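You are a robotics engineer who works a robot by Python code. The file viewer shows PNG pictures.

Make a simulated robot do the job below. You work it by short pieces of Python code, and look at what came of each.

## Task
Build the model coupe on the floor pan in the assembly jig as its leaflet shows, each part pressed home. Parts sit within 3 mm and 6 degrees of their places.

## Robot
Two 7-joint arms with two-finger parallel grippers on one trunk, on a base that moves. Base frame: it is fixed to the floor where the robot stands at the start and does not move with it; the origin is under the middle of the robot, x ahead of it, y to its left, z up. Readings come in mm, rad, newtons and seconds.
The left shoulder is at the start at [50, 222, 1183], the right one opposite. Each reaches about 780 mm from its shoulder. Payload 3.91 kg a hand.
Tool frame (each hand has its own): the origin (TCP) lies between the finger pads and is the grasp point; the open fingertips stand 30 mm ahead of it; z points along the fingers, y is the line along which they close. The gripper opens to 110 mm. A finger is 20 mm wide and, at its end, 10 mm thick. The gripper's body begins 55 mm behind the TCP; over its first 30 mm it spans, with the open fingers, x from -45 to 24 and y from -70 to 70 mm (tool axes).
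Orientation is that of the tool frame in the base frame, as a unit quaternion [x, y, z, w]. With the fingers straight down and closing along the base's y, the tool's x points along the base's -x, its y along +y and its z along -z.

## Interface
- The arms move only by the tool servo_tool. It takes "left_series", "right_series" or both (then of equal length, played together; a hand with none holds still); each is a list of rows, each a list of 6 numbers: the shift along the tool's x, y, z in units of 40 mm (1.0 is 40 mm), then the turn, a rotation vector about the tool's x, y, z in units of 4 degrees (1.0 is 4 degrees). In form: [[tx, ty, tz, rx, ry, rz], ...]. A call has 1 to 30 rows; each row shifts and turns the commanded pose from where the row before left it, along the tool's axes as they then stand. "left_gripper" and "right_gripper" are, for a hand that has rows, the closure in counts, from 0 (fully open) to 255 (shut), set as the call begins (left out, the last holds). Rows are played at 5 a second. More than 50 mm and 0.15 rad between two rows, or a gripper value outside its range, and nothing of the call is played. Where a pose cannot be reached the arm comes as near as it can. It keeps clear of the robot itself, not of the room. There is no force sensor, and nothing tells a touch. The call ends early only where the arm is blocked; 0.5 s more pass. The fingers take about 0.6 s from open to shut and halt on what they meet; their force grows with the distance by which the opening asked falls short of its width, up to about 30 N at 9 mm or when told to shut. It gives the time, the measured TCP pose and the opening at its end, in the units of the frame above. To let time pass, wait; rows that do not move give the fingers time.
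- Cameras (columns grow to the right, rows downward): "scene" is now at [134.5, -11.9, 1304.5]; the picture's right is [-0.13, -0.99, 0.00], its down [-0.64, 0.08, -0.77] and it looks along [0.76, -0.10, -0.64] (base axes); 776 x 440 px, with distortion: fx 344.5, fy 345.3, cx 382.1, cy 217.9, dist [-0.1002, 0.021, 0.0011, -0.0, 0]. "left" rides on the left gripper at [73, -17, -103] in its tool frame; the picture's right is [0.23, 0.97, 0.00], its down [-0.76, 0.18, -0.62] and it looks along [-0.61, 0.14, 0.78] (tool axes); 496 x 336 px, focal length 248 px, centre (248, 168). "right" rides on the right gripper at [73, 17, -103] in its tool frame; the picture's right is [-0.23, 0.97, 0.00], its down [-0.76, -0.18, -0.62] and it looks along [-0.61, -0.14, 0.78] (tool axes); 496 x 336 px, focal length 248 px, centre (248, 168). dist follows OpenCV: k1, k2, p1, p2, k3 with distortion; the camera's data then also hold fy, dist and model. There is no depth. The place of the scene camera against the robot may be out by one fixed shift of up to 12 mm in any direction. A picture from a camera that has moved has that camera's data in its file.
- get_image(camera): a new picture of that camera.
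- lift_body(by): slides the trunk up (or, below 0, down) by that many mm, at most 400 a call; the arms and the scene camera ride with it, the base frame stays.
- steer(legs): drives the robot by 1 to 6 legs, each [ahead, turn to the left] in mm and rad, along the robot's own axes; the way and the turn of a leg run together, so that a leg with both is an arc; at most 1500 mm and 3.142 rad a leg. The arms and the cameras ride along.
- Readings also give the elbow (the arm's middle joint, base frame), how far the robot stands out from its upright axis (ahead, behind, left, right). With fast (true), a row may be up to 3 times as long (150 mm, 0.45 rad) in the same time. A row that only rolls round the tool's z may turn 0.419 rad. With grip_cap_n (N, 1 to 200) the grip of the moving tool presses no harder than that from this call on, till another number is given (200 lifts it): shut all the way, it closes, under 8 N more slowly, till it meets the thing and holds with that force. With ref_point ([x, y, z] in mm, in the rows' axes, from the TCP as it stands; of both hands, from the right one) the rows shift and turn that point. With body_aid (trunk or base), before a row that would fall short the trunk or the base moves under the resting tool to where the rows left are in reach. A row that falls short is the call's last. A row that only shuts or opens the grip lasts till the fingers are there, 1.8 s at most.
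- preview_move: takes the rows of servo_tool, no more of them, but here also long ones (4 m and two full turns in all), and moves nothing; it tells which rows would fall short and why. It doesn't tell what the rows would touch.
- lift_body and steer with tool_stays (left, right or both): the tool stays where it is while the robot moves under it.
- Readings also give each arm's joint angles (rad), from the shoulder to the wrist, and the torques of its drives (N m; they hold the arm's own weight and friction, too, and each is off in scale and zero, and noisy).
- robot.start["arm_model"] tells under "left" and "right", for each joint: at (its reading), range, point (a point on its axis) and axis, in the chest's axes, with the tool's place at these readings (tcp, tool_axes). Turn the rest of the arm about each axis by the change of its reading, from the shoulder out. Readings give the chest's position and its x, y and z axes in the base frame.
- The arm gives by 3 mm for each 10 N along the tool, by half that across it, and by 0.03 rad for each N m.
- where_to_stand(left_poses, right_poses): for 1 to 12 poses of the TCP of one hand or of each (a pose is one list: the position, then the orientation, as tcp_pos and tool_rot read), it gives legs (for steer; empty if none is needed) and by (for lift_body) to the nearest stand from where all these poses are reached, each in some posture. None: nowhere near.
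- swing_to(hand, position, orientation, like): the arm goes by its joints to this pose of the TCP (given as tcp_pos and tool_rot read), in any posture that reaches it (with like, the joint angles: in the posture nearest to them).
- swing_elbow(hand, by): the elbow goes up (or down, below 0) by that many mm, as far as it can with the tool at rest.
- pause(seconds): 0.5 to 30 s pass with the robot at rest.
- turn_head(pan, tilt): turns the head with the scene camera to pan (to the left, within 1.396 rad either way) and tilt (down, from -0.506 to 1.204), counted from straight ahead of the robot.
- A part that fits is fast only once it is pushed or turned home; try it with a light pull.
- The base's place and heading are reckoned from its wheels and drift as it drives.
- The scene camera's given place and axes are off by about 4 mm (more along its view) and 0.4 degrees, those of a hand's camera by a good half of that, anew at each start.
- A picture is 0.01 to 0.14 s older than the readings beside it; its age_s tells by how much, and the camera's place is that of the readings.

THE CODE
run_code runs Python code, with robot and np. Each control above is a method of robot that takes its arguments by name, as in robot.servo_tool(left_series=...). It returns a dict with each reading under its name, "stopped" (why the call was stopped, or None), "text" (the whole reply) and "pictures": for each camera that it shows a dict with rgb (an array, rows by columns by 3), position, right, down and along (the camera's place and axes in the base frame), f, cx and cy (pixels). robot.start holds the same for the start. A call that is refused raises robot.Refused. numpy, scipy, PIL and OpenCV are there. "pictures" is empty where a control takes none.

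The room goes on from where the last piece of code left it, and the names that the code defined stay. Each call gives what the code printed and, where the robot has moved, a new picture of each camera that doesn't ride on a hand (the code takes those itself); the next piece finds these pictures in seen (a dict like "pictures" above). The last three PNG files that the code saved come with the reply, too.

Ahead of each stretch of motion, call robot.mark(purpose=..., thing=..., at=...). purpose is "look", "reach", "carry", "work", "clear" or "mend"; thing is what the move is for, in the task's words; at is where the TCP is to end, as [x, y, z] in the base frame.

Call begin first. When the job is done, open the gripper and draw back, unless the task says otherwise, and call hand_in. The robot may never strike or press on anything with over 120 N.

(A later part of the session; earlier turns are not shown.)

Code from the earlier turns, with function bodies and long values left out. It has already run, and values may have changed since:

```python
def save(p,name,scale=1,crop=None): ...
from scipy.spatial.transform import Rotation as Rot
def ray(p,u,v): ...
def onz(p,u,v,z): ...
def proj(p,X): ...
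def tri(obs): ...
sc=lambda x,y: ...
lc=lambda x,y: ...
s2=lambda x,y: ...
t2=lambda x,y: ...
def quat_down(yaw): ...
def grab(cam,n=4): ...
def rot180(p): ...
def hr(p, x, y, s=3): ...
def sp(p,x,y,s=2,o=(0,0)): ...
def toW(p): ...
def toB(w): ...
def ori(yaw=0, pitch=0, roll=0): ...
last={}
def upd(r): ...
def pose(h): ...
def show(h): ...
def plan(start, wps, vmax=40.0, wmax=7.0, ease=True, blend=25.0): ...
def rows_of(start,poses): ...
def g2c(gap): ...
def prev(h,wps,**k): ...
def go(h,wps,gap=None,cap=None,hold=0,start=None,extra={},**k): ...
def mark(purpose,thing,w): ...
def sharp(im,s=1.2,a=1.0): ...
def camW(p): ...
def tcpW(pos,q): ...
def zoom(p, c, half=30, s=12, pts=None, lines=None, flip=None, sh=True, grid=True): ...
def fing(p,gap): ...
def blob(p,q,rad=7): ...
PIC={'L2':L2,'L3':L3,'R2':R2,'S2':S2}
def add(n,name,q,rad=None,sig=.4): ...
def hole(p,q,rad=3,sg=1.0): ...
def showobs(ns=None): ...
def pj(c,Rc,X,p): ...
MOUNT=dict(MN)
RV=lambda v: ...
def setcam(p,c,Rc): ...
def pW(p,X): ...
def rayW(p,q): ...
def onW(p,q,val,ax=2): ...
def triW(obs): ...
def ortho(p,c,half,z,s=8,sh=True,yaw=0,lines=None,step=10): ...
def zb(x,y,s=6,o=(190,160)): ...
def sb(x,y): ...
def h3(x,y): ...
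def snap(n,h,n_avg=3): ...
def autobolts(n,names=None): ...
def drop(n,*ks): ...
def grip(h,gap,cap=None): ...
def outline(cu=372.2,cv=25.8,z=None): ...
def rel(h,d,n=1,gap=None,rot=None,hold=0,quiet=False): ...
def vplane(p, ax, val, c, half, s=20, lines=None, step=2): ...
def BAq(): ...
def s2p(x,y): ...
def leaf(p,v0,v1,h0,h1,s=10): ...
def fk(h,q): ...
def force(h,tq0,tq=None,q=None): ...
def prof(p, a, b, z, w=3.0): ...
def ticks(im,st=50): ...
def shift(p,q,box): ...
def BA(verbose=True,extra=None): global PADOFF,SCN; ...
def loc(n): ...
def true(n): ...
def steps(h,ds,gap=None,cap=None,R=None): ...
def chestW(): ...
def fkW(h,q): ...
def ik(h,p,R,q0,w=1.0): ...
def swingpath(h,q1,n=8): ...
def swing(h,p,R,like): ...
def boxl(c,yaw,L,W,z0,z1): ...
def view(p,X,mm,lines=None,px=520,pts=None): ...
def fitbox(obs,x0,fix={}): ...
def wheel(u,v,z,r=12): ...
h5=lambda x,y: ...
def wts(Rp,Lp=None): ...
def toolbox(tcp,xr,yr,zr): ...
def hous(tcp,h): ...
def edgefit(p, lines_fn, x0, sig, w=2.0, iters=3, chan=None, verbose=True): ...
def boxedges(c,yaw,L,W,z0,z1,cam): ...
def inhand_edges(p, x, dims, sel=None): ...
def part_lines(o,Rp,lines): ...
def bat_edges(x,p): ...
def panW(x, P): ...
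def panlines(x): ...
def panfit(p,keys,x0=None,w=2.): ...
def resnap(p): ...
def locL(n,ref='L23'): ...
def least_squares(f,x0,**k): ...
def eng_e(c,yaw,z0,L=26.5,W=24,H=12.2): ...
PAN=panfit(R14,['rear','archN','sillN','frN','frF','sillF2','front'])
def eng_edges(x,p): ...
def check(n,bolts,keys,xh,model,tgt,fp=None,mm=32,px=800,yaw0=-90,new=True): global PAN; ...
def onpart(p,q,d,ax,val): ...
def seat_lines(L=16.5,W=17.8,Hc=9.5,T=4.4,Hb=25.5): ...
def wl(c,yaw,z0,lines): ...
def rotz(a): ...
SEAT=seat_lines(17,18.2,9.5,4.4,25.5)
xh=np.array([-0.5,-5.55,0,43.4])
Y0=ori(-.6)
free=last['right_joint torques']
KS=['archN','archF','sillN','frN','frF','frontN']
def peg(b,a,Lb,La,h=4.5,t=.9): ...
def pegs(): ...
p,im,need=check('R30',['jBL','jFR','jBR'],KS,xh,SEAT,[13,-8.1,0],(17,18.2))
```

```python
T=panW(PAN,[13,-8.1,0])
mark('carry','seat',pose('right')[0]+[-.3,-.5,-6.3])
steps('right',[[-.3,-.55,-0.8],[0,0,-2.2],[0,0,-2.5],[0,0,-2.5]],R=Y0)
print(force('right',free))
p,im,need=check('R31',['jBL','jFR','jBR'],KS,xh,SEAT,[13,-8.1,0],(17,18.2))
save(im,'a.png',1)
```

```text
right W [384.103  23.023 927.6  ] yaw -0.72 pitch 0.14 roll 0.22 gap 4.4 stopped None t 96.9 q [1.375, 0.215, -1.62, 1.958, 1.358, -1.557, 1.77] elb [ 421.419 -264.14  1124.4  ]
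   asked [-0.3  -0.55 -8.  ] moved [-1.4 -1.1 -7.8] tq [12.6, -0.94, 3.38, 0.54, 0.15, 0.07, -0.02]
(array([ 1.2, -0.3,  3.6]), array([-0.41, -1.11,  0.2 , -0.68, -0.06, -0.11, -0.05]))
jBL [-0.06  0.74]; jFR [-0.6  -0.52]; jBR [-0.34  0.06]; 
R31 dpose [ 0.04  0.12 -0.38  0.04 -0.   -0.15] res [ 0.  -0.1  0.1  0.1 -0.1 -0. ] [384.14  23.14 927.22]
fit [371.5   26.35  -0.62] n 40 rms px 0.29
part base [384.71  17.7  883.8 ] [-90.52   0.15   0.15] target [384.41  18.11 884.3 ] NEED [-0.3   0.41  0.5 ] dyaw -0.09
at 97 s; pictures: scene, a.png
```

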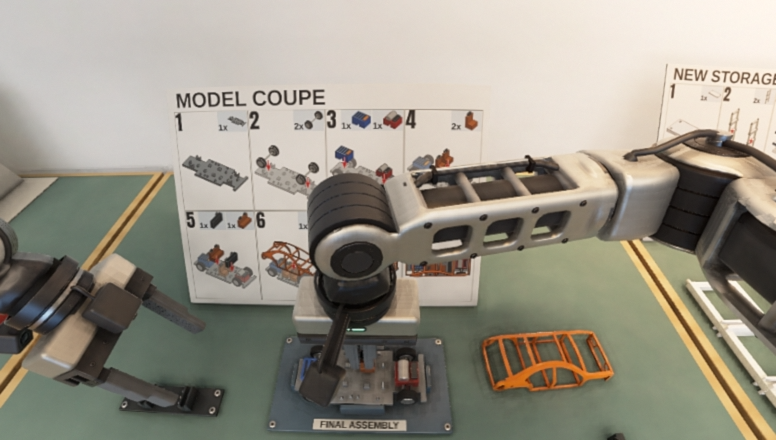

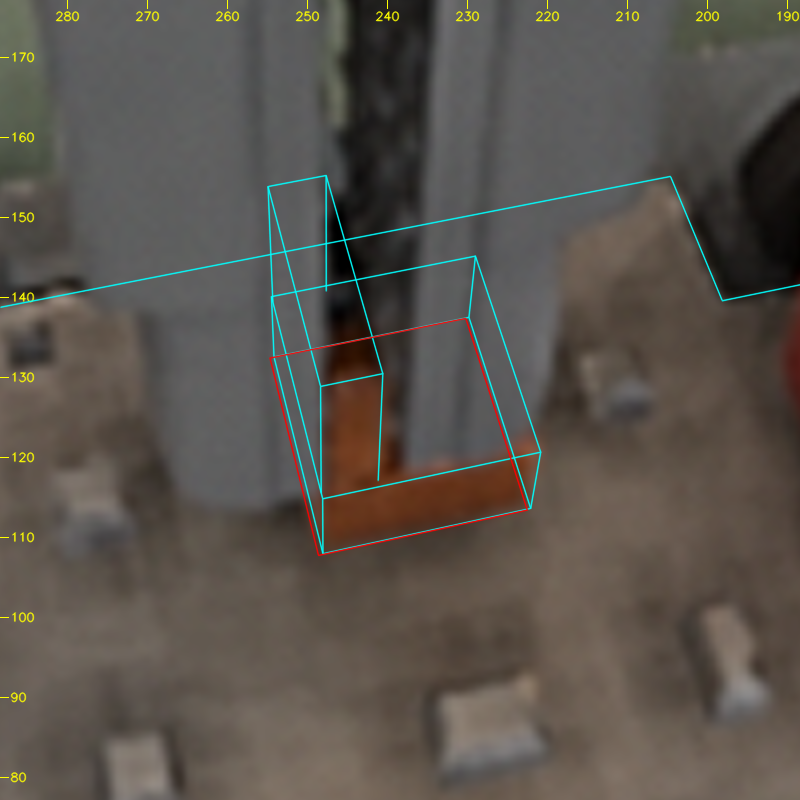

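```python
mark('work','seat',pose('right')[0]+[0,0,-.5])
steps('right',[[0,0,-2.5],[0,0,-2.5],[0,0,-2.5]],R=Y0)
print(force('right',free))
p,im,need=check('R32',['jBL','jFR','jBR'],KS,xh,SEAT,[13,-8.1,0],(17,18.2))
save(im,'a.png',1)
print('part',shift(PIC['R31'],PIC['R32'],(222,108,250,128)),'pan',shift(PIC['R31'],PIC['R32'],(190,55,280,100)))
```

```text
right W [384.049  23.241 927.5  ] yaw -0.72 pitch 0.14 roll 0.22 gap 4.4 stopped None t 97.8 q [1.374, 0.215, -1.62, 1.955, 1.356, -1.557, 1.766] elb [ 421.419 -264.14  1124.4  ]
   asked [ 0.   0.  -7.5] moved [-0.1  0.2 -0.1] tq [6.3, -0.53, -0.11, -1.06, -0.41, 0.62, -0.03]
(array([-0.3, -3.5, 22.5]), array([-2.24, -0.96,  1.29, -0.75, -0.2 , -0.18, -0.06]))
jBL [-0.03  0.7 ]; jFR [-0.58 -0.8 ]; jBR [-0.42  0.02]; 
R32 dpose [ 0.13  0.07 -0.38  0.03  0.02 -0.18] res [ 0.  -0.1  0.   0.1 -0.1 -0.1] [384.18  23.31 927.12]
fit [371.55  26.37  -0.62] n 40 rms px 0.30
part base [384.75  17.88 883.7 ] [-90.49   0.17   0.16] target [384.46  18.13 884.3 ] NEED [-0.29  0.26  0.6 ] dyaw -0.13
part [ 0.03 -0.16] pan [-0.43 -0.14]
at 98 s; pictures: scene, a.png
```

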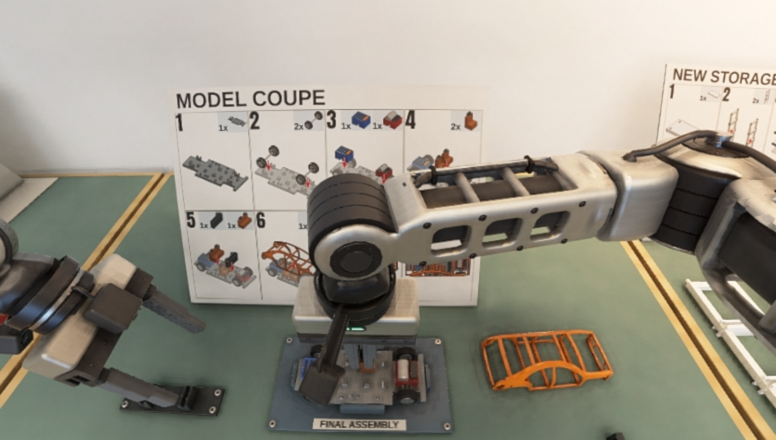

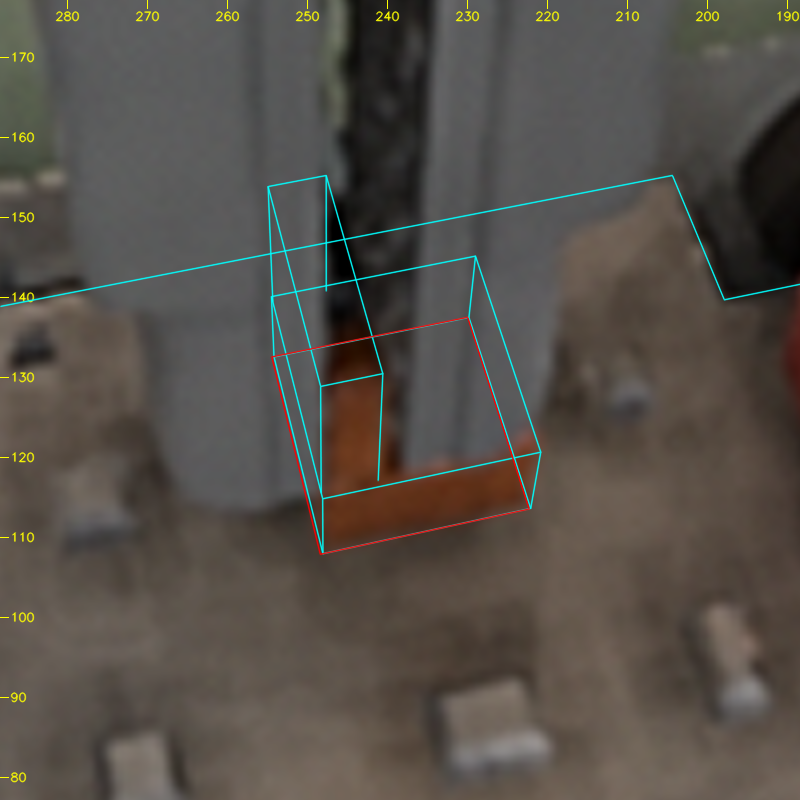

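```python
mark('work','seat',pose('right')[0]+[0,0,2])
steps('right',[[0,0,4.5],[0,0,4.3],[0,0,2.4]],R=Y0)
print(force('right',free))
p=snap('R33','right')
a,b=PIC['R32'],PIC['R33']
print('part',shift(a,b,(222,108,250,128)),'pan',shift(a,b,(190,55,280,100)),'label',shift(a,b,(150,12,230,32)),'bolt',shift(a,b,(58,35,82,58)),'batt',shift(a,b,(305,65,360,105)))
save(np.hstack([zoom(a,(240,90),80,4),zoom(b,(240,90),80,4)]),'a.png',1)
```

```text
right W [383.597  23.958 928.6  ] yaw -0.60 pitch 0.14 roll 0.22 gap 4.4 stopped None t 98.7 q [1.375, 0.216, -1.614, 1.962, 1.36, -1.562, 1.77] elb [ 421.419 -264.14  1124.4  ]
   asked [ 0.   0.  11.2] moved [-0.5  0.7  1.1] tq [15.09, -0.02, 4.67, 1.2, 0.13, 0.0, 0.02]
(array([ 0.5,  0.4, -2.5]), array([ 0.32, -0.29, -0.19, -0.18,  0.03, -0.01, -0.01]))
part [-0.08  0.16] pan [ 0.15 -0.11] label [ 0.6  -0.39] bolt [ 1.27 -0.63] batt [-0.07 -0.26]
at 99 s; pictures: scene, a.png
```

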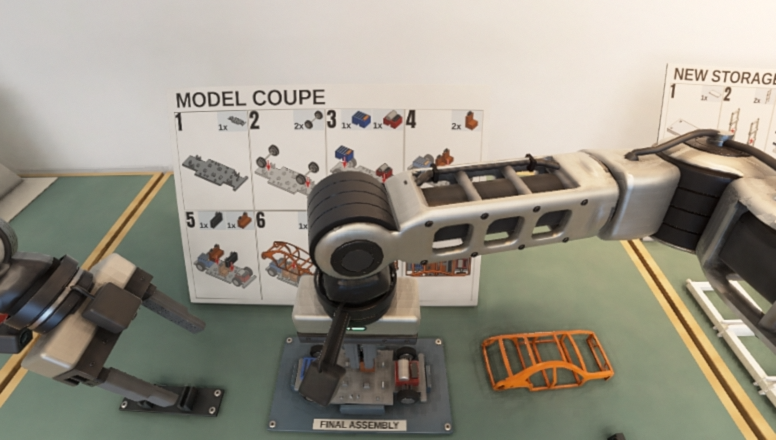

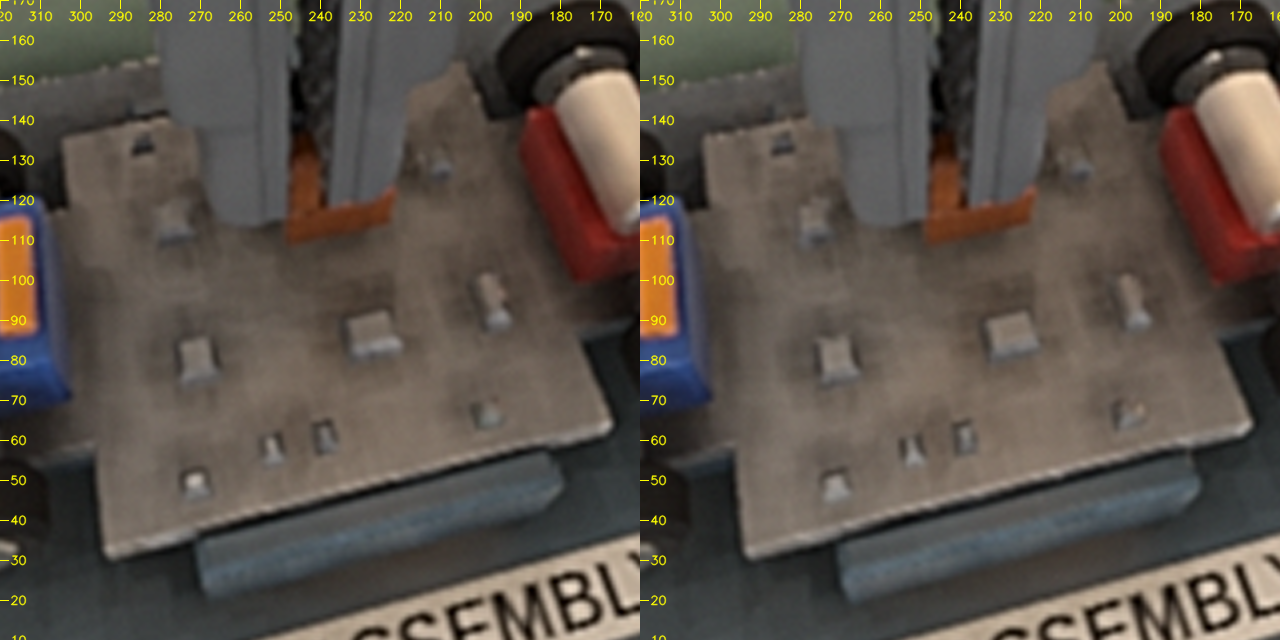

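```python
autobolts('R33',['jBL','jFR','jBR']); loc('R33')
X=panW(PAN,[-13,-8,3])
print('pan point would shift by',(pW(PIC['R33'],X)-pW(PIC['R32'],X)).round(2))
for bx in [(190,55,280,100),(262,70,282,92),(215,76,240,96),(186,85,206,106),(160,55,180,72),(285,22,305,42)]:
    print(bx,shift(a,b,bx))
print('jig rail',shift(a,b,(255,15,280,32)),shift(a,b,(172,38,195,55)))
l0=snap('L38','left'); save(l0['rgb'],'b.png',2)
```

```text
jBL [ 0.97 -0.49]; jFR [ 0.56 -1.55]; jBR [ 0.38 -0.64]; 
R33 dpose [ 0.49 -0.69  0.02  0.02  0.02 -0.09] res [ 0.  -0.  -0.   0.1 -0.  -0.1] [384.09  23.27 928.62]
pan point would shift by [[ 0.19 -0.82]]
(190, 55, 280, 100) [ 0.15 -0.11]
(262, 70, 282, 92) [0.15 0.28]
(215, 76, 240, 96) [0.41 0.43]
(186, 85, 206, 106) [ 0.18 -0.35]
(160, 55, 180, 72) [0.15 0.01]
(285, 22, 305, 42) [-0.01 -0.04]
jig rail [-0.51 -0.91] [ 0.48 -0.51]
at 99 s; pictures: b.png
```

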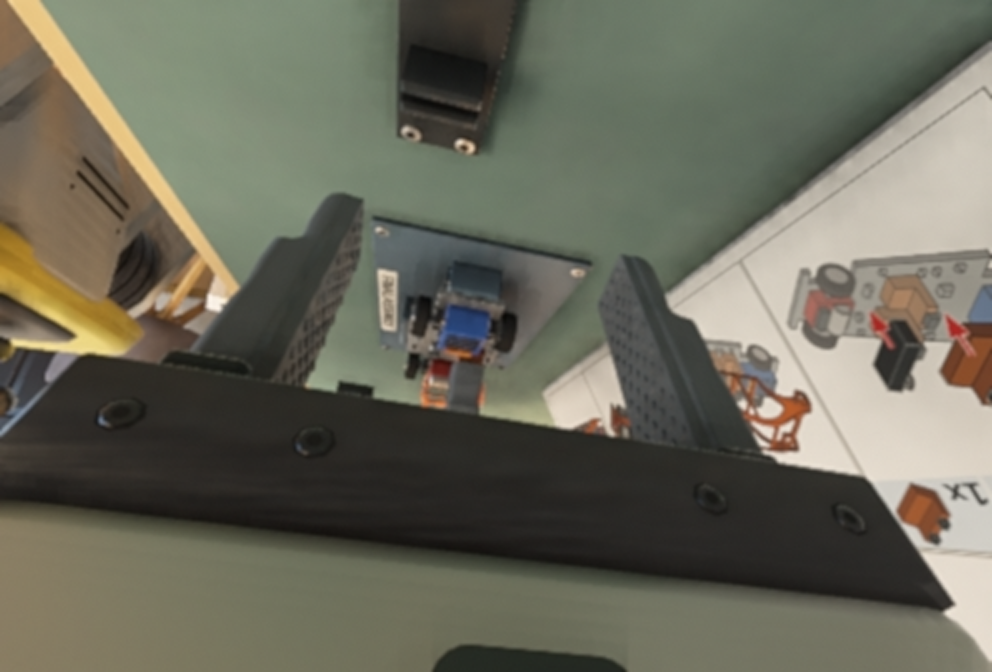

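```python
print(list(PIC.keys()))
for n in PIC:
    p=PIC[n]
    c=pW(p,[721.5,-213,875])[0]; d=(np.array([721.5,-213,875])-p['W'][0])@p['W'][1].apply([0,0,1])
    h,w=p['rgb'].shape[:2]
    if d>0 and 0<c[0]<w and 0<c[1]<h: print(n,c.round(0),round(d),p['W'][0].round(0))
```

```text
['L2', 'L3', 'R2', 'S2', 'L4', 'L5', 'L6', 'L7', 'S3', 'L8', 'L9', 'L10', 'L11', 'L12', 'L13', 'L14', 'L15', 'L16', 'L17', 'S4', 'L18', 'S5', 'L19', 'L20', 'S6', 'L21', 'L22', 'L23', 'S7', 'R3', 'R4', 'S8', 'L24', 'R5', 'S9', 'R6', 'S10', 'L25', 'R7', 'R8', 'R9', 'S11', 'L26', 'R10', 'L27', 'R11', 'R12', 'L28', 'R13', 'L29', 'R14', 'L30', 'R15', 'L31', 'R16', 'L32', 'R17', 'S12', 'L33', 'R18', 'R19', 'R20', 'R21', 'L34', 'R22', 'R23', 'L35', 'R24', 'L36', 'R25', 'S13', 'R26', 'R27', 'R28', 'L37', 'R29', 'R30', 'R31', 'R32', 'R33', 'L38']
L2 [ 83. 166.] 524 [ 325.   47. 1287.]
L3 [  2. 277.] 368 [ 292.   59. 1063.]
R2 [330. 276.] 443 [ 273. -263. 1102.]
S2 [484. 171.] 717 [ 131.   -1. 1296.]
L7 [419. 324.] 393 [ 358.  153. 1027.]
S3 [483. 173.] 720 [ 131.   -1. 1299.]
L8 [421. 330.] 387 [ 357.  152. 1017.]
L9 [421. 329.] 387 [ 357.  152. 1017.]
L10 [421. 329.] 387 [ 357.  152. 1017.]
L11 [421. 327.] 389 [ 357.  152. 1020.]
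L12 [420. 327.] 389 [ 356.  152. 1017.]
L13 [421. 329.] 388 [ 356.  152. 1019.]
L14 [418. 323.] 394 [ 358.  152. 1028.]
L15 [421. 329.] 388 [ 356.  153. 1017.]
L16 [422. 328.] 386 [ 356.  150. 1019.]
L17 [413. 311.] 407 [ 357.  152. 1047.]
S4 [484. 171.] 716 [ 131.   -2. 1293.]
S5 [484. 172.] 718 [ 131.   -1. 1296.]
L20 [469. 292.] 331 [ 356.   45. 1029.]
S6 [484. 171.] 716 [ 133.   -1. 1296.]
L21 [472. 298.] 324 [ 356.   45. 1016.]
L22 [474. 300.] 323 [ 357.   46. 1019.]
L23 [354. 220.] 622 [350. 354. 995.]
S7 [484. 172.] 717 [ 133.   -1. 1298.]
R3 [175. 242.] 405 [ 398. -385. 1117.]
R4 [103. 232.] 264 [ 599. -450. 1040.]
S8 [484. 172.] 717 [ 133.   -1. 1297.]
L24 [355. 222.] 619 [351. 354. 994.]
R5 [ 82. 265.] 233 [ 610. -455. 1000.]
S9 [484. 172.] 717 [ 133.   -1. 1297.]
R6 [183. 232.] 262 [ 679. -435. 1039.]
S10 [492. 195.] 663 [ 207.   -0. 1296.]
L25 [354. 222.] 620 [352. 355. 994.]
R7 [179. 267.] 232 [ 681. -435. 1000.]
R8 [179. 267.] 232 [ 681. -435. 1000.]
R9 [129. 326.] 430 [ 298.   95. 1043.]
S11 [493. 195.] 660 [ 210.    0. 1296.]
L26 [354. 221.] 620 [352. 355. 995.]
R10 [131. 336.] 420 [ 299.   95. 1028.]
L27 [354. 222.] 620 [352. 354. 995.]
L28 [354. 220.] 621 [350. 354. 995.]
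L29 [354. 221.] 620 [352. 354. 995.]
L30 [355. 222.] 618 [351. 353. 994.]
L31 [355. 222.] 618 [351. 353. 994.]
R16 [132. 317.] 439 [ 298.   94. 1053.]
L32 [354. 221.] 619 [353. 354. 995.]
S12 [492. 196.] 664 [ 207.   -0. 1299.]
L33 [354. 220.] 620 [350. 353. 995.]
R20 [190. 324.] 412 [ 299.   -7. 1036.]
R21 [188. 328.] 409 [ 297.   -9. 1031.]
L34 [354. 220.] 620 [350. 353. 995.]
R22 [187. 334.] 402 [ 297.   -9. 1022.]
R23 [187. 333.] 403 [ 297.   -8. 1022.]
L35 [355. 222.] 620 [351. 355. 995.]
R24 [188. 333.] 403 [ 296.   -8. 1023.]
L36 [355. 222.] 618 [352. 354. 994.]
R25 [471. 258.] 287 [ 391. -371. 1036.]
S13 [492. 196.] 663 [ 208.   -0. 1298.]
R26 [489. 281.] 262 [ 394. -365. 1008.]
R27 [489. 281.] 262 [ 393. -365. 1008.]
R28 [158. 323.] 414 [ 312.   44. 1039.]
L37 [354. 220.] 621 [350. 353. 995.]
R29 [156. 326.] 411 [ 311.   42. 1036.]
R30 [156. 326.] 411 [ 311.   42. 1036.]
R31 [156. 329.] 406 [ 310.   41. 1029.]
R32 [155. 330.] 406 [ 310.   42. 1029.]
R33 [155. 329.] 407 [ 310.   41. 1030.]
L38 [355. 222.] 619 [351. 355. 994.]
at 99 s; pictures: none, as the robot has not moved
```

```python
save(np.hstack([rot180(PIC['R4']['rgb']),rot180(PIC['R6']['rgb'])]),'a.png',2)
save(PIC['S10']['rgb'],'b.png',2)
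save(np.hstack([rot180(PIC['R2']['rgb']),rot180(PIC['R3']['rgb'])]),'c.png',2)
```

```text
Traceback (most recent call last):
  File "code93", line 2, in <module>
    save(np.hstack([rot180(PIC['R4']['rgb']),rot180(PIC['R6']['rgb'])]),'a.png',2)
                    ~~~~~~^^^^^^^^^^^^^^^^^^
  File "code8", line 2, in rot180
    def rot180(p): return p['rgb'][::-1,::-1]
                          ~^^^^^^^
IndexError: only integers, slices (`:`), ellipsis (`...`), numpy.newaxis (`None`) and integer or boolean arrays are valid indices
at 99 s; pictures: none, as the robot has not moved
```

```python
save(np.hstack([rot180(PIC['R4']),rot180(PIC['R6'])]),'a.png',2)
save(PIC['S10']['rgb'],'b.png',2)
save(np.hstack([rot180(PIC['R2']),rot180(PIC['R3'])]),'c.png',2)
```

```text
at 99 s; pictures: a.png, b.png, c.png
```

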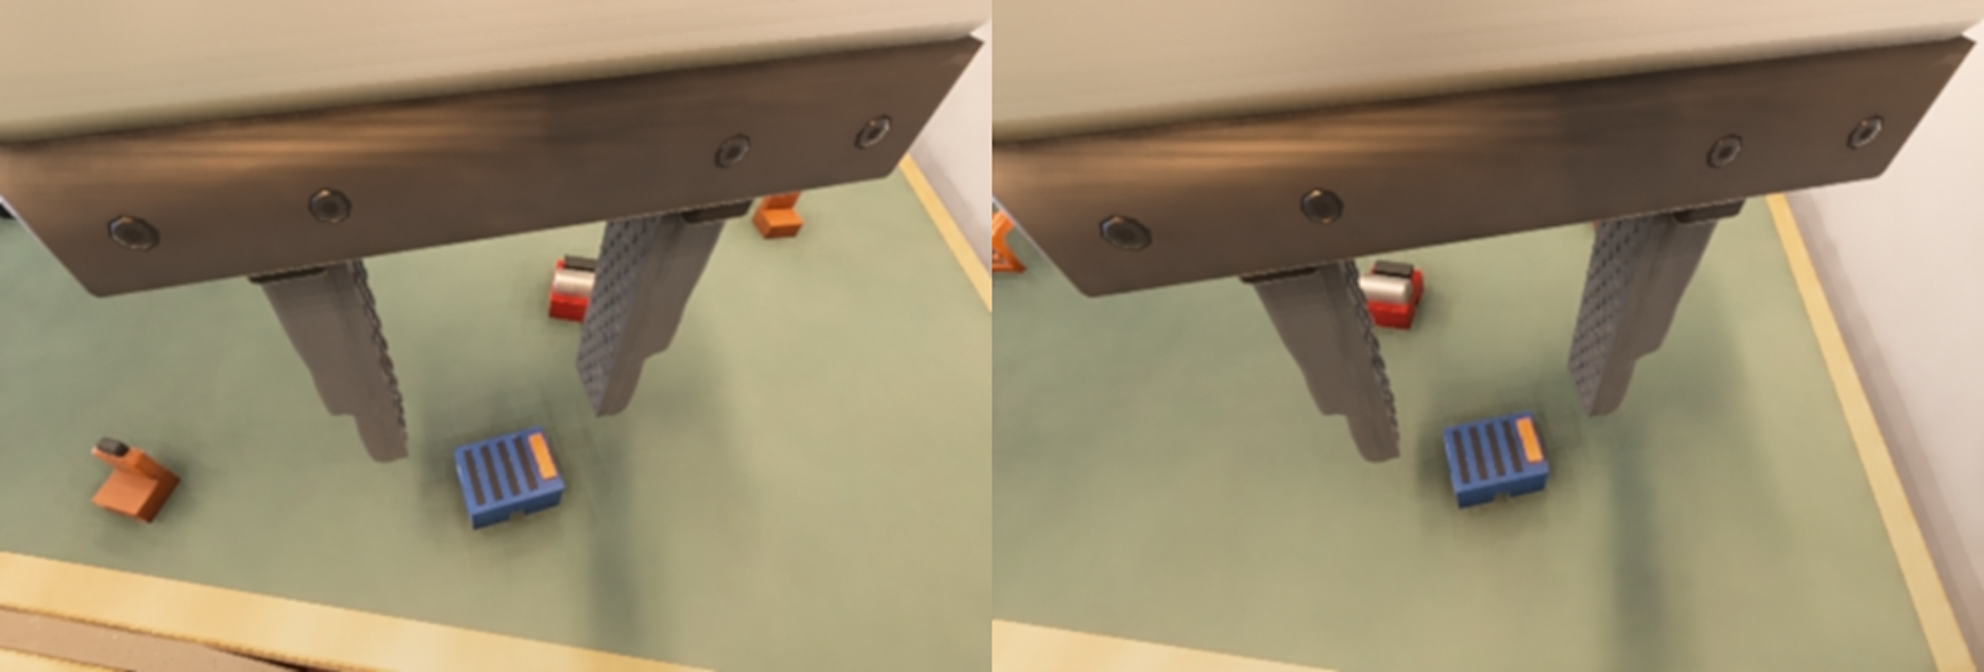

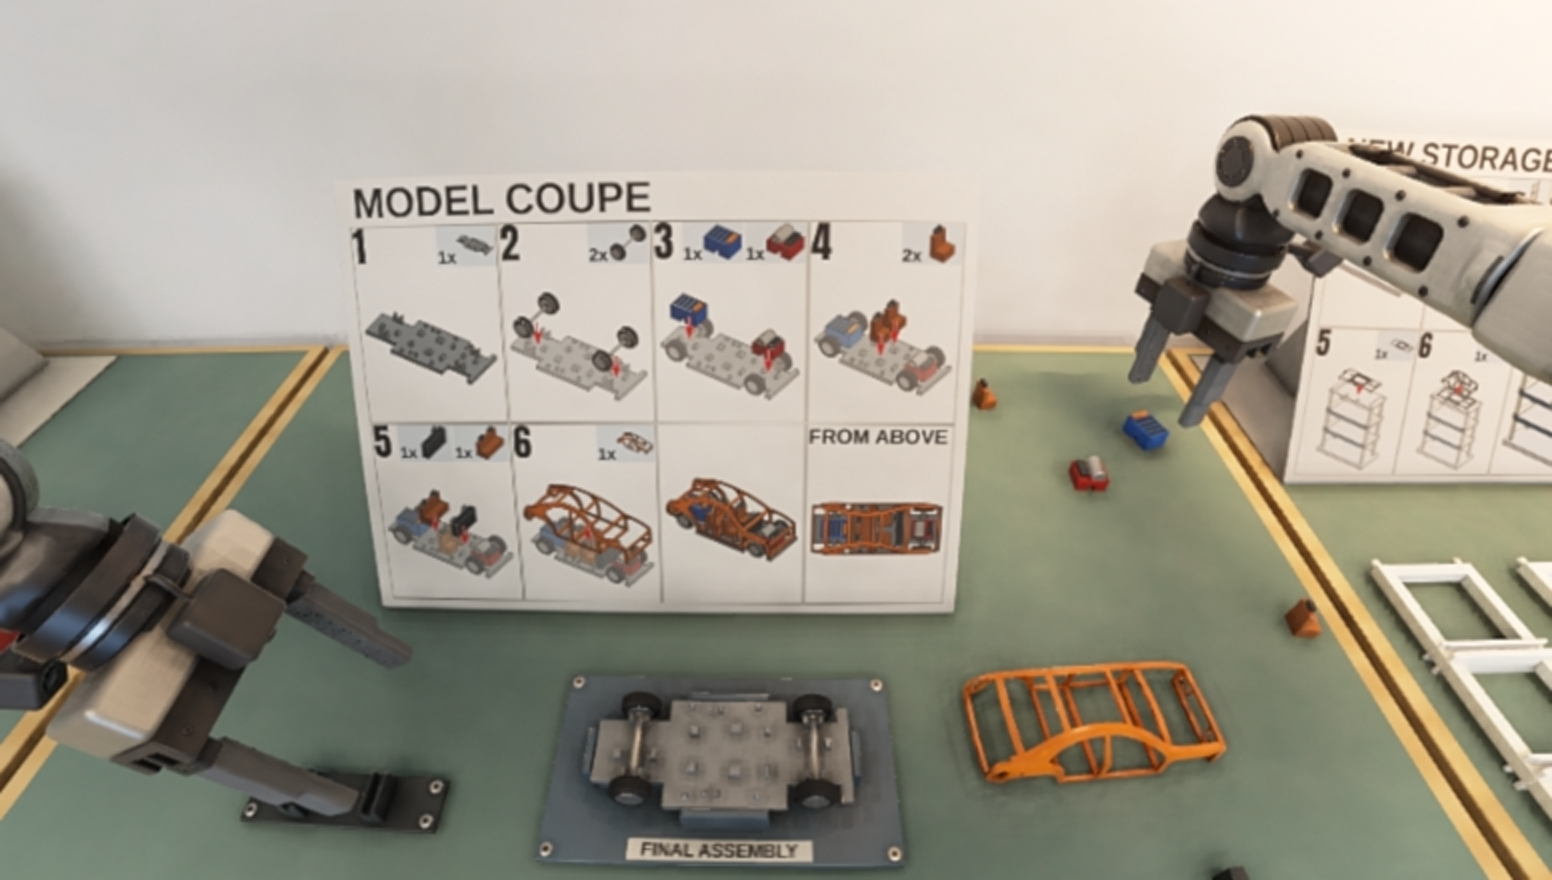

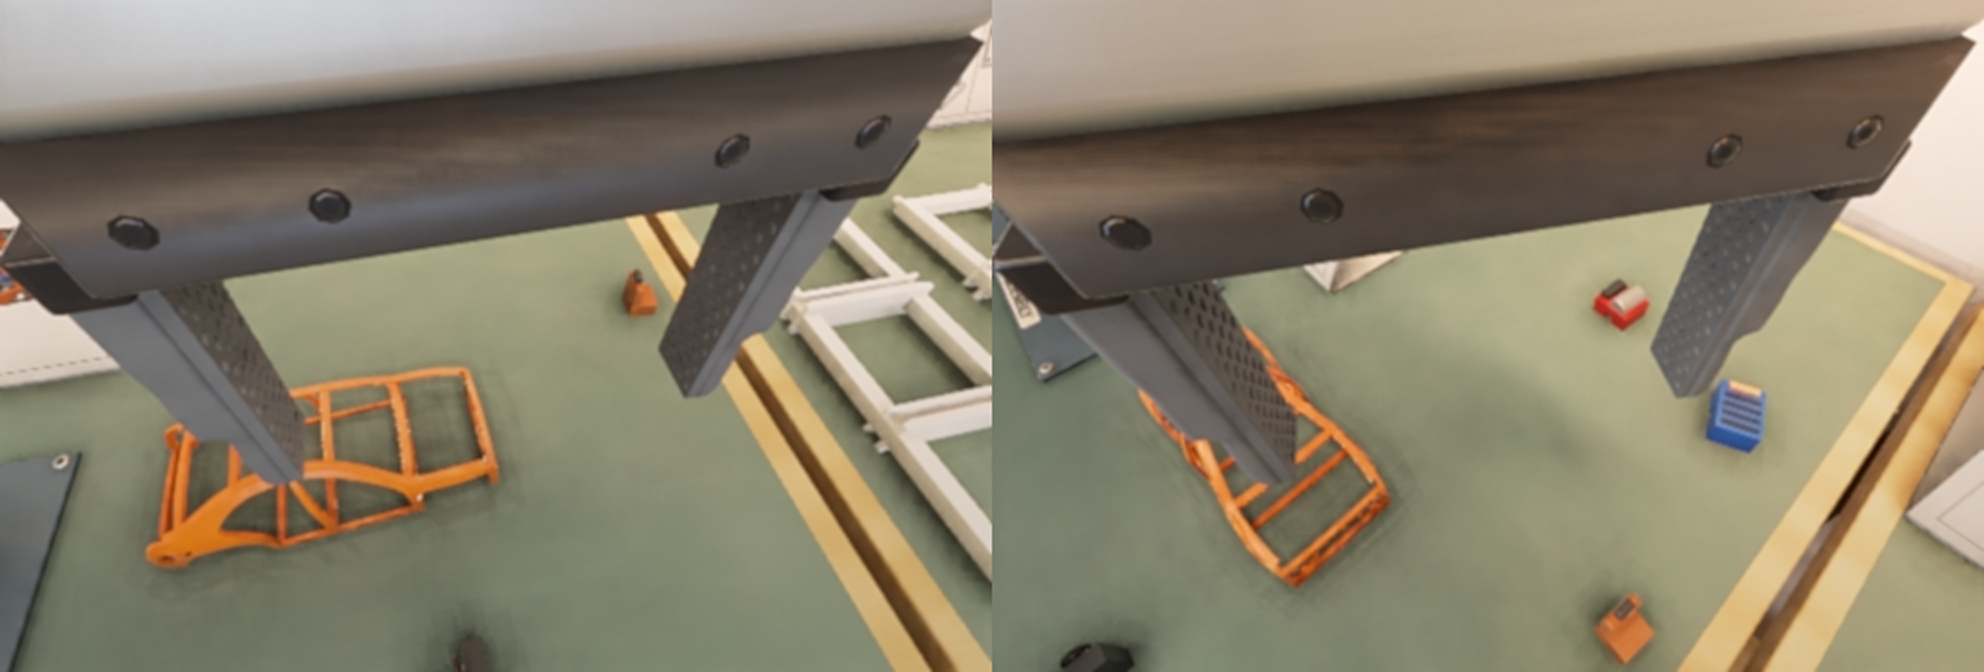

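```python
def hand_pts(t,R):
    P=[]
    for z in np.arange(-55,-136,-20):
        for x in (-45,-10,28):
            for y in np.arange(-75,76,25): P.append([x,y,z])
    for z in np.arange(-135,-241,-25):
        for a in np.arange(0,360,30): P.append([50*np.cos(np.radians(a)),50*np.sin(np.radians(a)),z])
    for x in (55,95):
        for y in (-10,42):
            for z in (-90,-130): P.append([x,y,z])
    for z in (30,0,-30):
        for x in(-10,10):
            for y in (-25,25): P.append([x,y,z])
    return t+R.apply(np.array(P,float))
def leaf_dist(P):
    o=np.array([481,0,862.]); e=np.array([.509,0,.861]); n=np.array([-.861,0,.509])
    h=(P-o)@e; d=(P-o)@n
    dh=np.maximum(np.maximum(-h,h-300),0); dv=np.maximum(np.maximum(-137-P[:,1],P[:,1]-292),0); dn=np.maximum(np.maximum(d,-d-6),0)
    return np.sqrt(dh**2+dv**2+dn**2).min()
def clear(h,wps,start=None,**k):
    s=start or pose(h); L=plan(s,wps,vmax=10,wmax=2,ease=False)
    d=[leaf_dist(hand_pts(*q)) for q in L]; i=int(np.argmin(d)); print('min leaflet clearance %.0f at'%d[i],L[i][0].round(0))
S2P=np.array([719.9,-207.2,908]); G2=ori(15,14)
ax=G2.apply([0,0,1])
hov=S2P-ax*55+[0,-8,0]
p0=pose('right')[0]
wps=[(p0+[0,0,50],Y0),(np.array([405,-70,1000]),ori(2,2)),(np.array([480,-220,1005]),ori(8,7)),(np.array([590,-255,995]),ori(13,12)),(hov,G2)]
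print(hov); clear('right',wps+[(S2P,G2)]); print(prev('right',wps+[(S2P,G2)]))
```

```text
[ 707.048 -218.644  961.366]
min leaflet clearance 24 at [ 649. -237.  978.]
every row is in reach
at 99 s; pictures: scene
```

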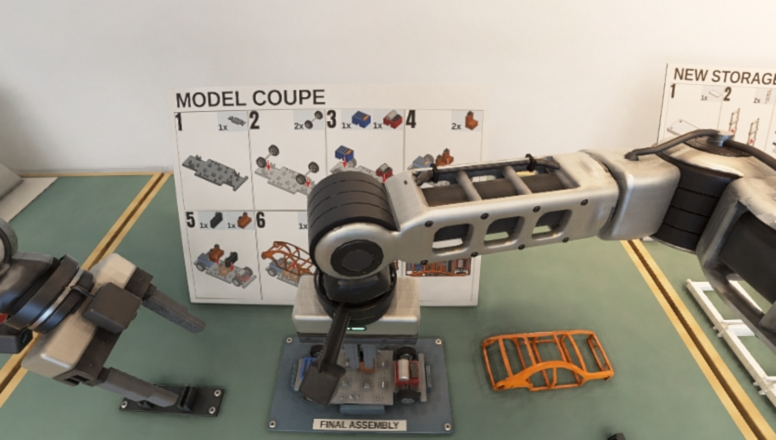

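```python
import copy
def simcam(t,Rt,h='right'):
    p=dict(PIC['R33' if h=='right' else 'L38']); p['tcp']=(t,Rt); setcam(p,t+Rt.apply(MOUNT[h][0]),Rt*MOUNT[h][1]); return p
for t,R in [(np.array([707,-225,965.]),G2),(np.array([700,-235,990.]),G2),(np.array([700,-240,985.]),ori(35,20))]:
    q=simcam(t,R); print('cam',q['W'][0].round(0))
    for x,y in [(0,75),(50,150),(125,140),(250,122),(0,200),(0,335),(250,335)]:
        print('  ',(x,y),onW(q,(495-x,335-y),862,2).round(0))
```

```text
cam [ 609. -233. 1046.]
   (0, 75) [1281.  491.  862.]
   (50, 150) [893.  73. 862.]
   (125, 140) [916. -29. 862.]
   (250, 122) [ 960. -213.  862.]
   (0, 200) [794.  62. 862.]
   (0, 335) [665. -52. 862.]
   (250, 335) [ 668. -222.  862.]
cam [ 602. -243. 1071.]
   (0, 75) [1365.  580.  862.]
   (50, 150) [925. 104. 862.]
   (125, 140) [950. -11. 862.]
   (250, 122) [1000. -220.  862.]
   (0, 200) [812.  92. 862.]
   (0, 335) [665. -37. 862.]
   (250, 335) [ 669. -230.  862.]
cam [ 604. -285. 1055.]
   (0, 75) [1405. 1574.  862.]
   (50, 150) [839. 237. 862.]
   (125, 140) [911. 119. 862.]
   (250, 122) [1047.  -90.  862.]
   (0, 200) [712. 148. 862.]
   (0, 335) [610. -61. 862.]
   (250, 335) [ 678. -240.  862.]
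at 99 s; pictures: none, as the robot has not moved
```

```python
p0=pose('right')[0]
mark('clear','seat',p0+[0,0,48])
steps('right',[[0,0,-2.2]],R=Y0)
grip('right',16)
p0=pose('right')[0]
hov=np.array([707,-222,964.])
wps=[(p0+[0,0,50],Y0),(np.array([405,-70,1000]),ori(2,2)),(np.array([480,-220,1005]),ori(8,7)),(np.array([570,-258,995]),ori(12,11)),(np.array([660,-250,978]),G2),(hov,G2)]
clear('right',wps)
mark('reach','seat',S2P)
go('right',wps,gap=22)
p=snap('R34','right'); s=snap('S14','scene')
save(rot180(p),'a.png',2); save(view(s,[372,26,890],110,px=900),'b.png',1)
```

```text
right W [385.348  22.638 926.   ] yaw -0.72 pitch 0.02 roll 0.23 gap 4.4 stopped None t 99.2 q [1.374, 0.216, -1.616, 1.958, 1.358, -1.559, 1.768] elb [ 418.987 -267.177 1123.5  ]
   asked [ 0.   0.  -2.2] moved [ 1.8 -1.3 -2.6] tq [14.34, -0.52, 4.33, 0.78, 0.04, 0.0, 0.0]
right W [385.371  22.736 926.1  ] yaw -0.72 pitch 0.02 roll 0.23 gap 16.3 stopped None t 99.8 q [1.374, 0.216, -1.616, 1.958, 1.358, -1.559, 1.768] elb [ 418.987 -267.177 1123.5  ]
min leaflet clearance 29 at [ 707. -222.  964.]
right W [ 706.083 -220.208  964.7  ] yaw 15.22 pitch 14.18 roll -0.10 gap 22.6 stopped None t 103.4 q [1.442, 0.513, -1.44, 0.995, 1.384, -1.325, 0.225] elb [ 396.875 -343.887 1153.5  ]
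   err [-0.917  1.792  0.7  ] [-0.049 -0.201  0.199] rows 16 tq [20.01, 1.81, 3.92, 0.69, -0.12, 0.29, 0.06]
at 103 s; pictures: scene, a.png, b.png
```

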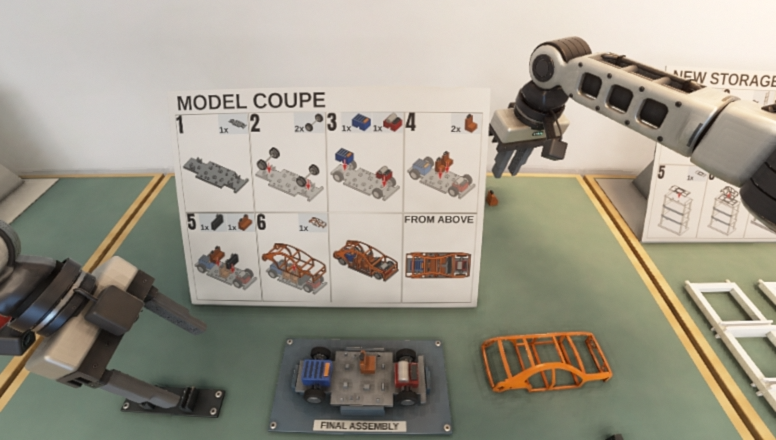

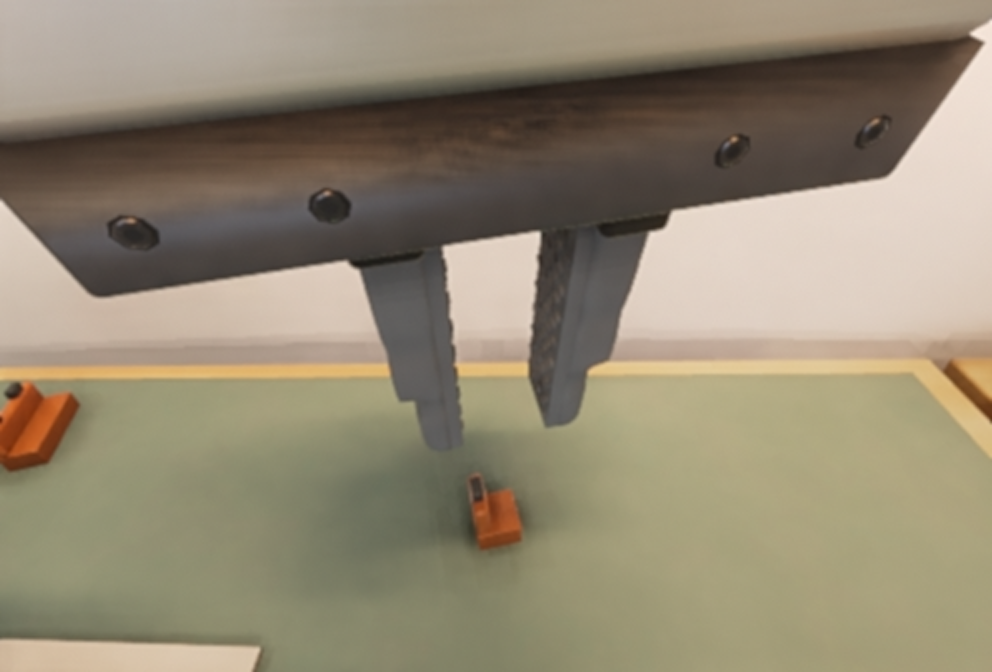

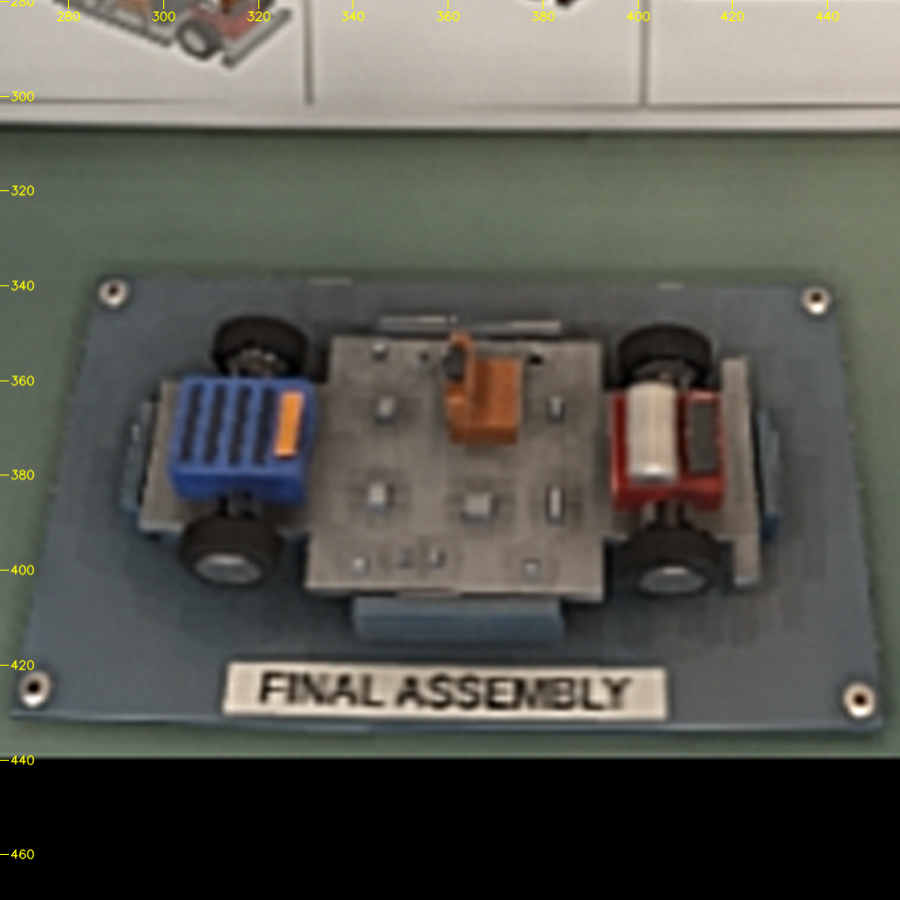

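```python
p=PIC['R34']
L=wl((721.5,-213),-75,862,SEAT)
save(view(p,[721.5,-213,875],28,L,px=800),'a.png',1)
save(zoom(p,(470,122),32,14),'b.png',1)
for q in [(4,234),(24,231),(39,203)]:
    print(q,onW(p,(495-q[0],335-q[1]),862,2).round(1))
for q in [(0,318),(130,323),(128,335)]:
    print('plate',q,onW(p,(495-q[0],335-q[1]),865,2).round(1))
for q in [(0,189),(250,187),(455,186)]:
    print('tape',q,onW(p,(495-q[0],335-q[1]),862,2).round(1))
for q in [(0,183),(250,181),(455,179)]:
    print('edge',q,onW(p,(495-q[0],335-q[1]),862,2).round(1))
for q in [(0,171),(250,167),(455,164)]:
    print('wall?',q,onW(p,(495-q[0],335-q[1]),862,2).round(1))
```

```text
(4, 234) [746.1  21.5 862. ]
(24, 231) [749.6   3.8 862. ]
(39, 203) [786.8  16.3 862. ]
plate (0, 318) [672.6 -41.8 865. ]
plate (130, 323) [ 671.6 -136.6  865. ]
plate (128, 335) [ 664.6 -138.2  865. ]
tape (0, 189) [810.2  82.5 862. ]
tape (250, 187) [ 808.7 -212.5  862. ]
tape (455, 186) [ 806.7 -424.4  862. ]
edge (0, 183) [821.   92.1 862. ]
edge (250, 181) [ 818.7 -212.2  862. ]
edge (455, 179) [ 817.6 -430.8  862. ]
wall? (0, 171) [844.8 113.3 862. ]
wall? (250, 167) [ 844.4 -211.3  862. ]
wall? (455, 164) [ 843.6 -446.   862. ]
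at 103 s; pictures: a.png, b.png
```

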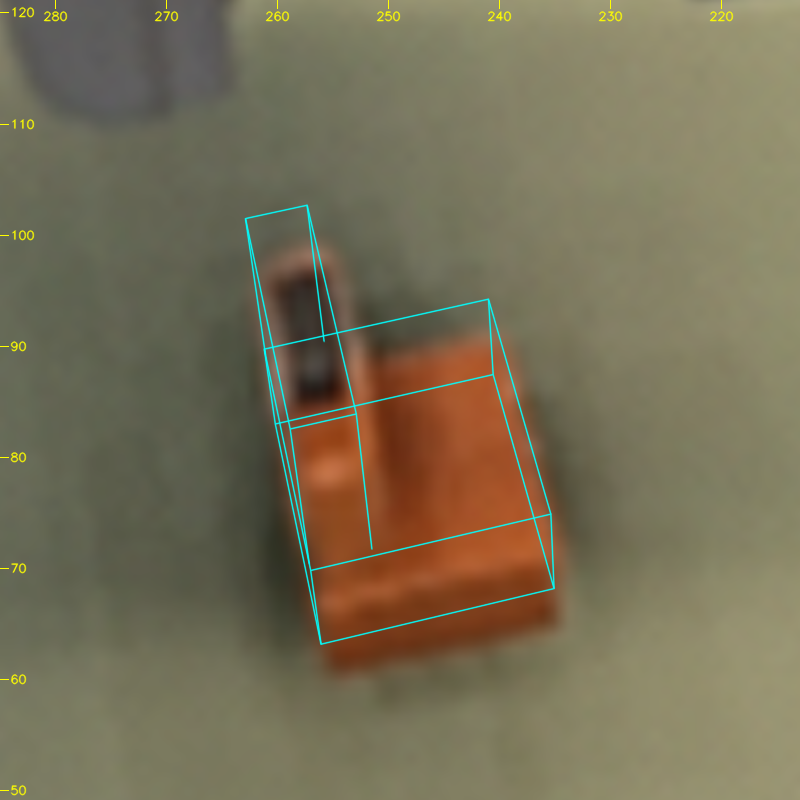

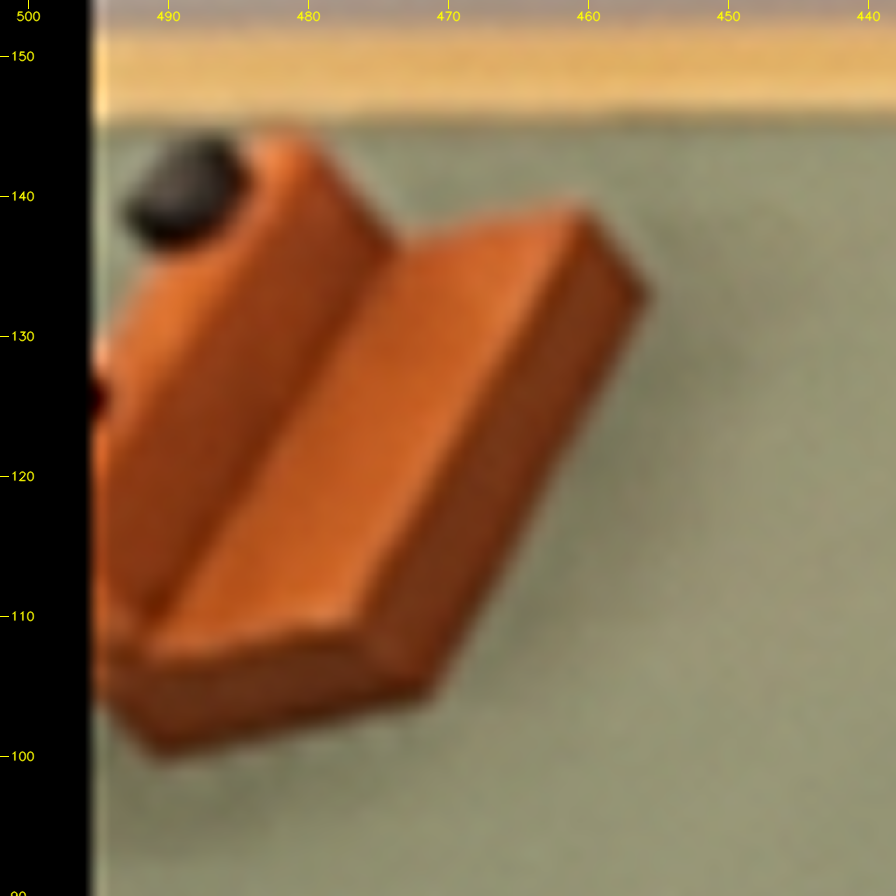

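```python
p=PIC['R34']
def seat_edges(o,Rp,L=17,W=18.2,Hc=9.5,T=4.4,Hb=25.5):
    # part x = front; near side = part -y
    E=[([-L/2,-W/2,0],[L/2,-W/2,0]),([L/2,-W/2,Hc],[L/2,W/2,Hc]),([-L/2+T+1,W/2,Hc],[L/2,W/2,Hc]),([-L/2,-W/2,0],[-L/2,-W/2,Hc]),([L/2,-W/2,0],[L/2,-W/2,Hc]),
       ([-L/2,-W/2,Hc],[-L/2,-W/2,Hb]),([-L/2,-W/2,Hb],[-L/2,W/2,Hb])]
    return [(o+Rp.apply(a),o+Rp.apply(b)) for a,b in E]
fn=lambda x:seat_edges(np.array([x[0],x[1],862]),Rot.from_euler('z',x[2],degrees=True))
x=edgefit(p,fn,[718.7,-213.6,-75],np.array([3,3,5.]))
SEAT2=x
save(view(p,[x[0],x[1],875],22,wl(x[:2],x[2],862,SEAT),px=800),'a.png',1)
# bench
obs=[((1,-1,0,0),(471.5,104)),((1,1,0,0),(455.5,133)),((1,-1,1,0),(477,109.5)),((1,1,1,0),(460.5,139.5)),((-1,-1,0,0),(490.5,99.7)),((-1,-1,1,1),(491.5,107)),((-1,1,1,1),(473.5,136.3)),((-1,1,2,1),(480.5,145))]
def bp(y,s):
    u,v,yaw,L,W,Hc,T,Hb=y
    return np.array([u,v,862])+Rot.from_euler('z',yaw,degrees=True).apply([s[0]*L/2+s[3]*T,s[1]*W/2,[0,Hc,Hb][s[2]]])
r=least_squares(lambda y:np.concatenate([pW(p,bp(y,s))[0]-q for s,q in obs]),[766,19,-71,18,40,9,4.4,24])
print(r.x.round(1),r.fun.round(1)); BENCH0=r.x
save(zoom(p,(45,160),45,10),'b.png',1)
print({k:last[k] for k in last if 'joint' not in k and k not in('text','pictures')})
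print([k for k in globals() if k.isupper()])
```

```text
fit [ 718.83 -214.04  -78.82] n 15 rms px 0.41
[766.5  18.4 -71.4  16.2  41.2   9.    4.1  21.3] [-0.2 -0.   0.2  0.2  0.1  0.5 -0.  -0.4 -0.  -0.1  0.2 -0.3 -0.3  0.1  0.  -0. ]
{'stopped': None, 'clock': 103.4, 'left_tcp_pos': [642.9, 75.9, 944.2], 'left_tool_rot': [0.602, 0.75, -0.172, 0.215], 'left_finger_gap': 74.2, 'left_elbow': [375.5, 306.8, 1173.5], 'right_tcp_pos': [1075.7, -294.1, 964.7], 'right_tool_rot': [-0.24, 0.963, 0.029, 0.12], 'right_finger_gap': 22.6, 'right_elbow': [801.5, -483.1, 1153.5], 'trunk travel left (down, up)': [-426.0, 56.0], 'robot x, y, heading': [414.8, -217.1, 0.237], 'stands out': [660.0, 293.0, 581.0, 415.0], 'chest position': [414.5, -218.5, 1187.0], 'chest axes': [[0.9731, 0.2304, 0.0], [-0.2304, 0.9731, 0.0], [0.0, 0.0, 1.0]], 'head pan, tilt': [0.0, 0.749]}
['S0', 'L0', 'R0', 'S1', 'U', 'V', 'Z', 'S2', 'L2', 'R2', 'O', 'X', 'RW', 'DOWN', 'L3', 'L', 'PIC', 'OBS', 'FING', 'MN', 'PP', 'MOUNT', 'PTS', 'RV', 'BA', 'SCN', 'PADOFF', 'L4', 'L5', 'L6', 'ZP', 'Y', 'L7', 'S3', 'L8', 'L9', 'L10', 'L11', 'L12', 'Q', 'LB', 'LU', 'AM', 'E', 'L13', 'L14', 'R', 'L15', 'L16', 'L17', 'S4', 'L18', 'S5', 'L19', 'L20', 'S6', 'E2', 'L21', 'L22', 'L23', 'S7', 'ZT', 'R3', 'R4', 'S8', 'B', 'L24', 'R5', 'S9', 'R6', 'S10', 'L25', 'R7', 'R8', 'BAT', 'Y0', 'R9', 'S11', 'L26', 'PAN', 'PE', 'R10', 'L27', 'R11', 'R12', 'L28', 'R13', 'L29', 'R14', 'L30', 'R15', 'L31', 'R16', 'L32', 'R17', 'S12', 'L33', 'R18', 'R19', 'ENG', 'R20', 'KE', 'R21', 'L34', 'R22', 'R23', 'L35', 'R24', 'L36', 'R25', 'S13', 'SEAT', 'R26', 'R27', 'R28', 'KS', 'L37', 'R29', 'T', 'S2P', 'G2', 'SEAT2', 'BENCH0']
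at 103 s; pictures: a.png, b.png
```

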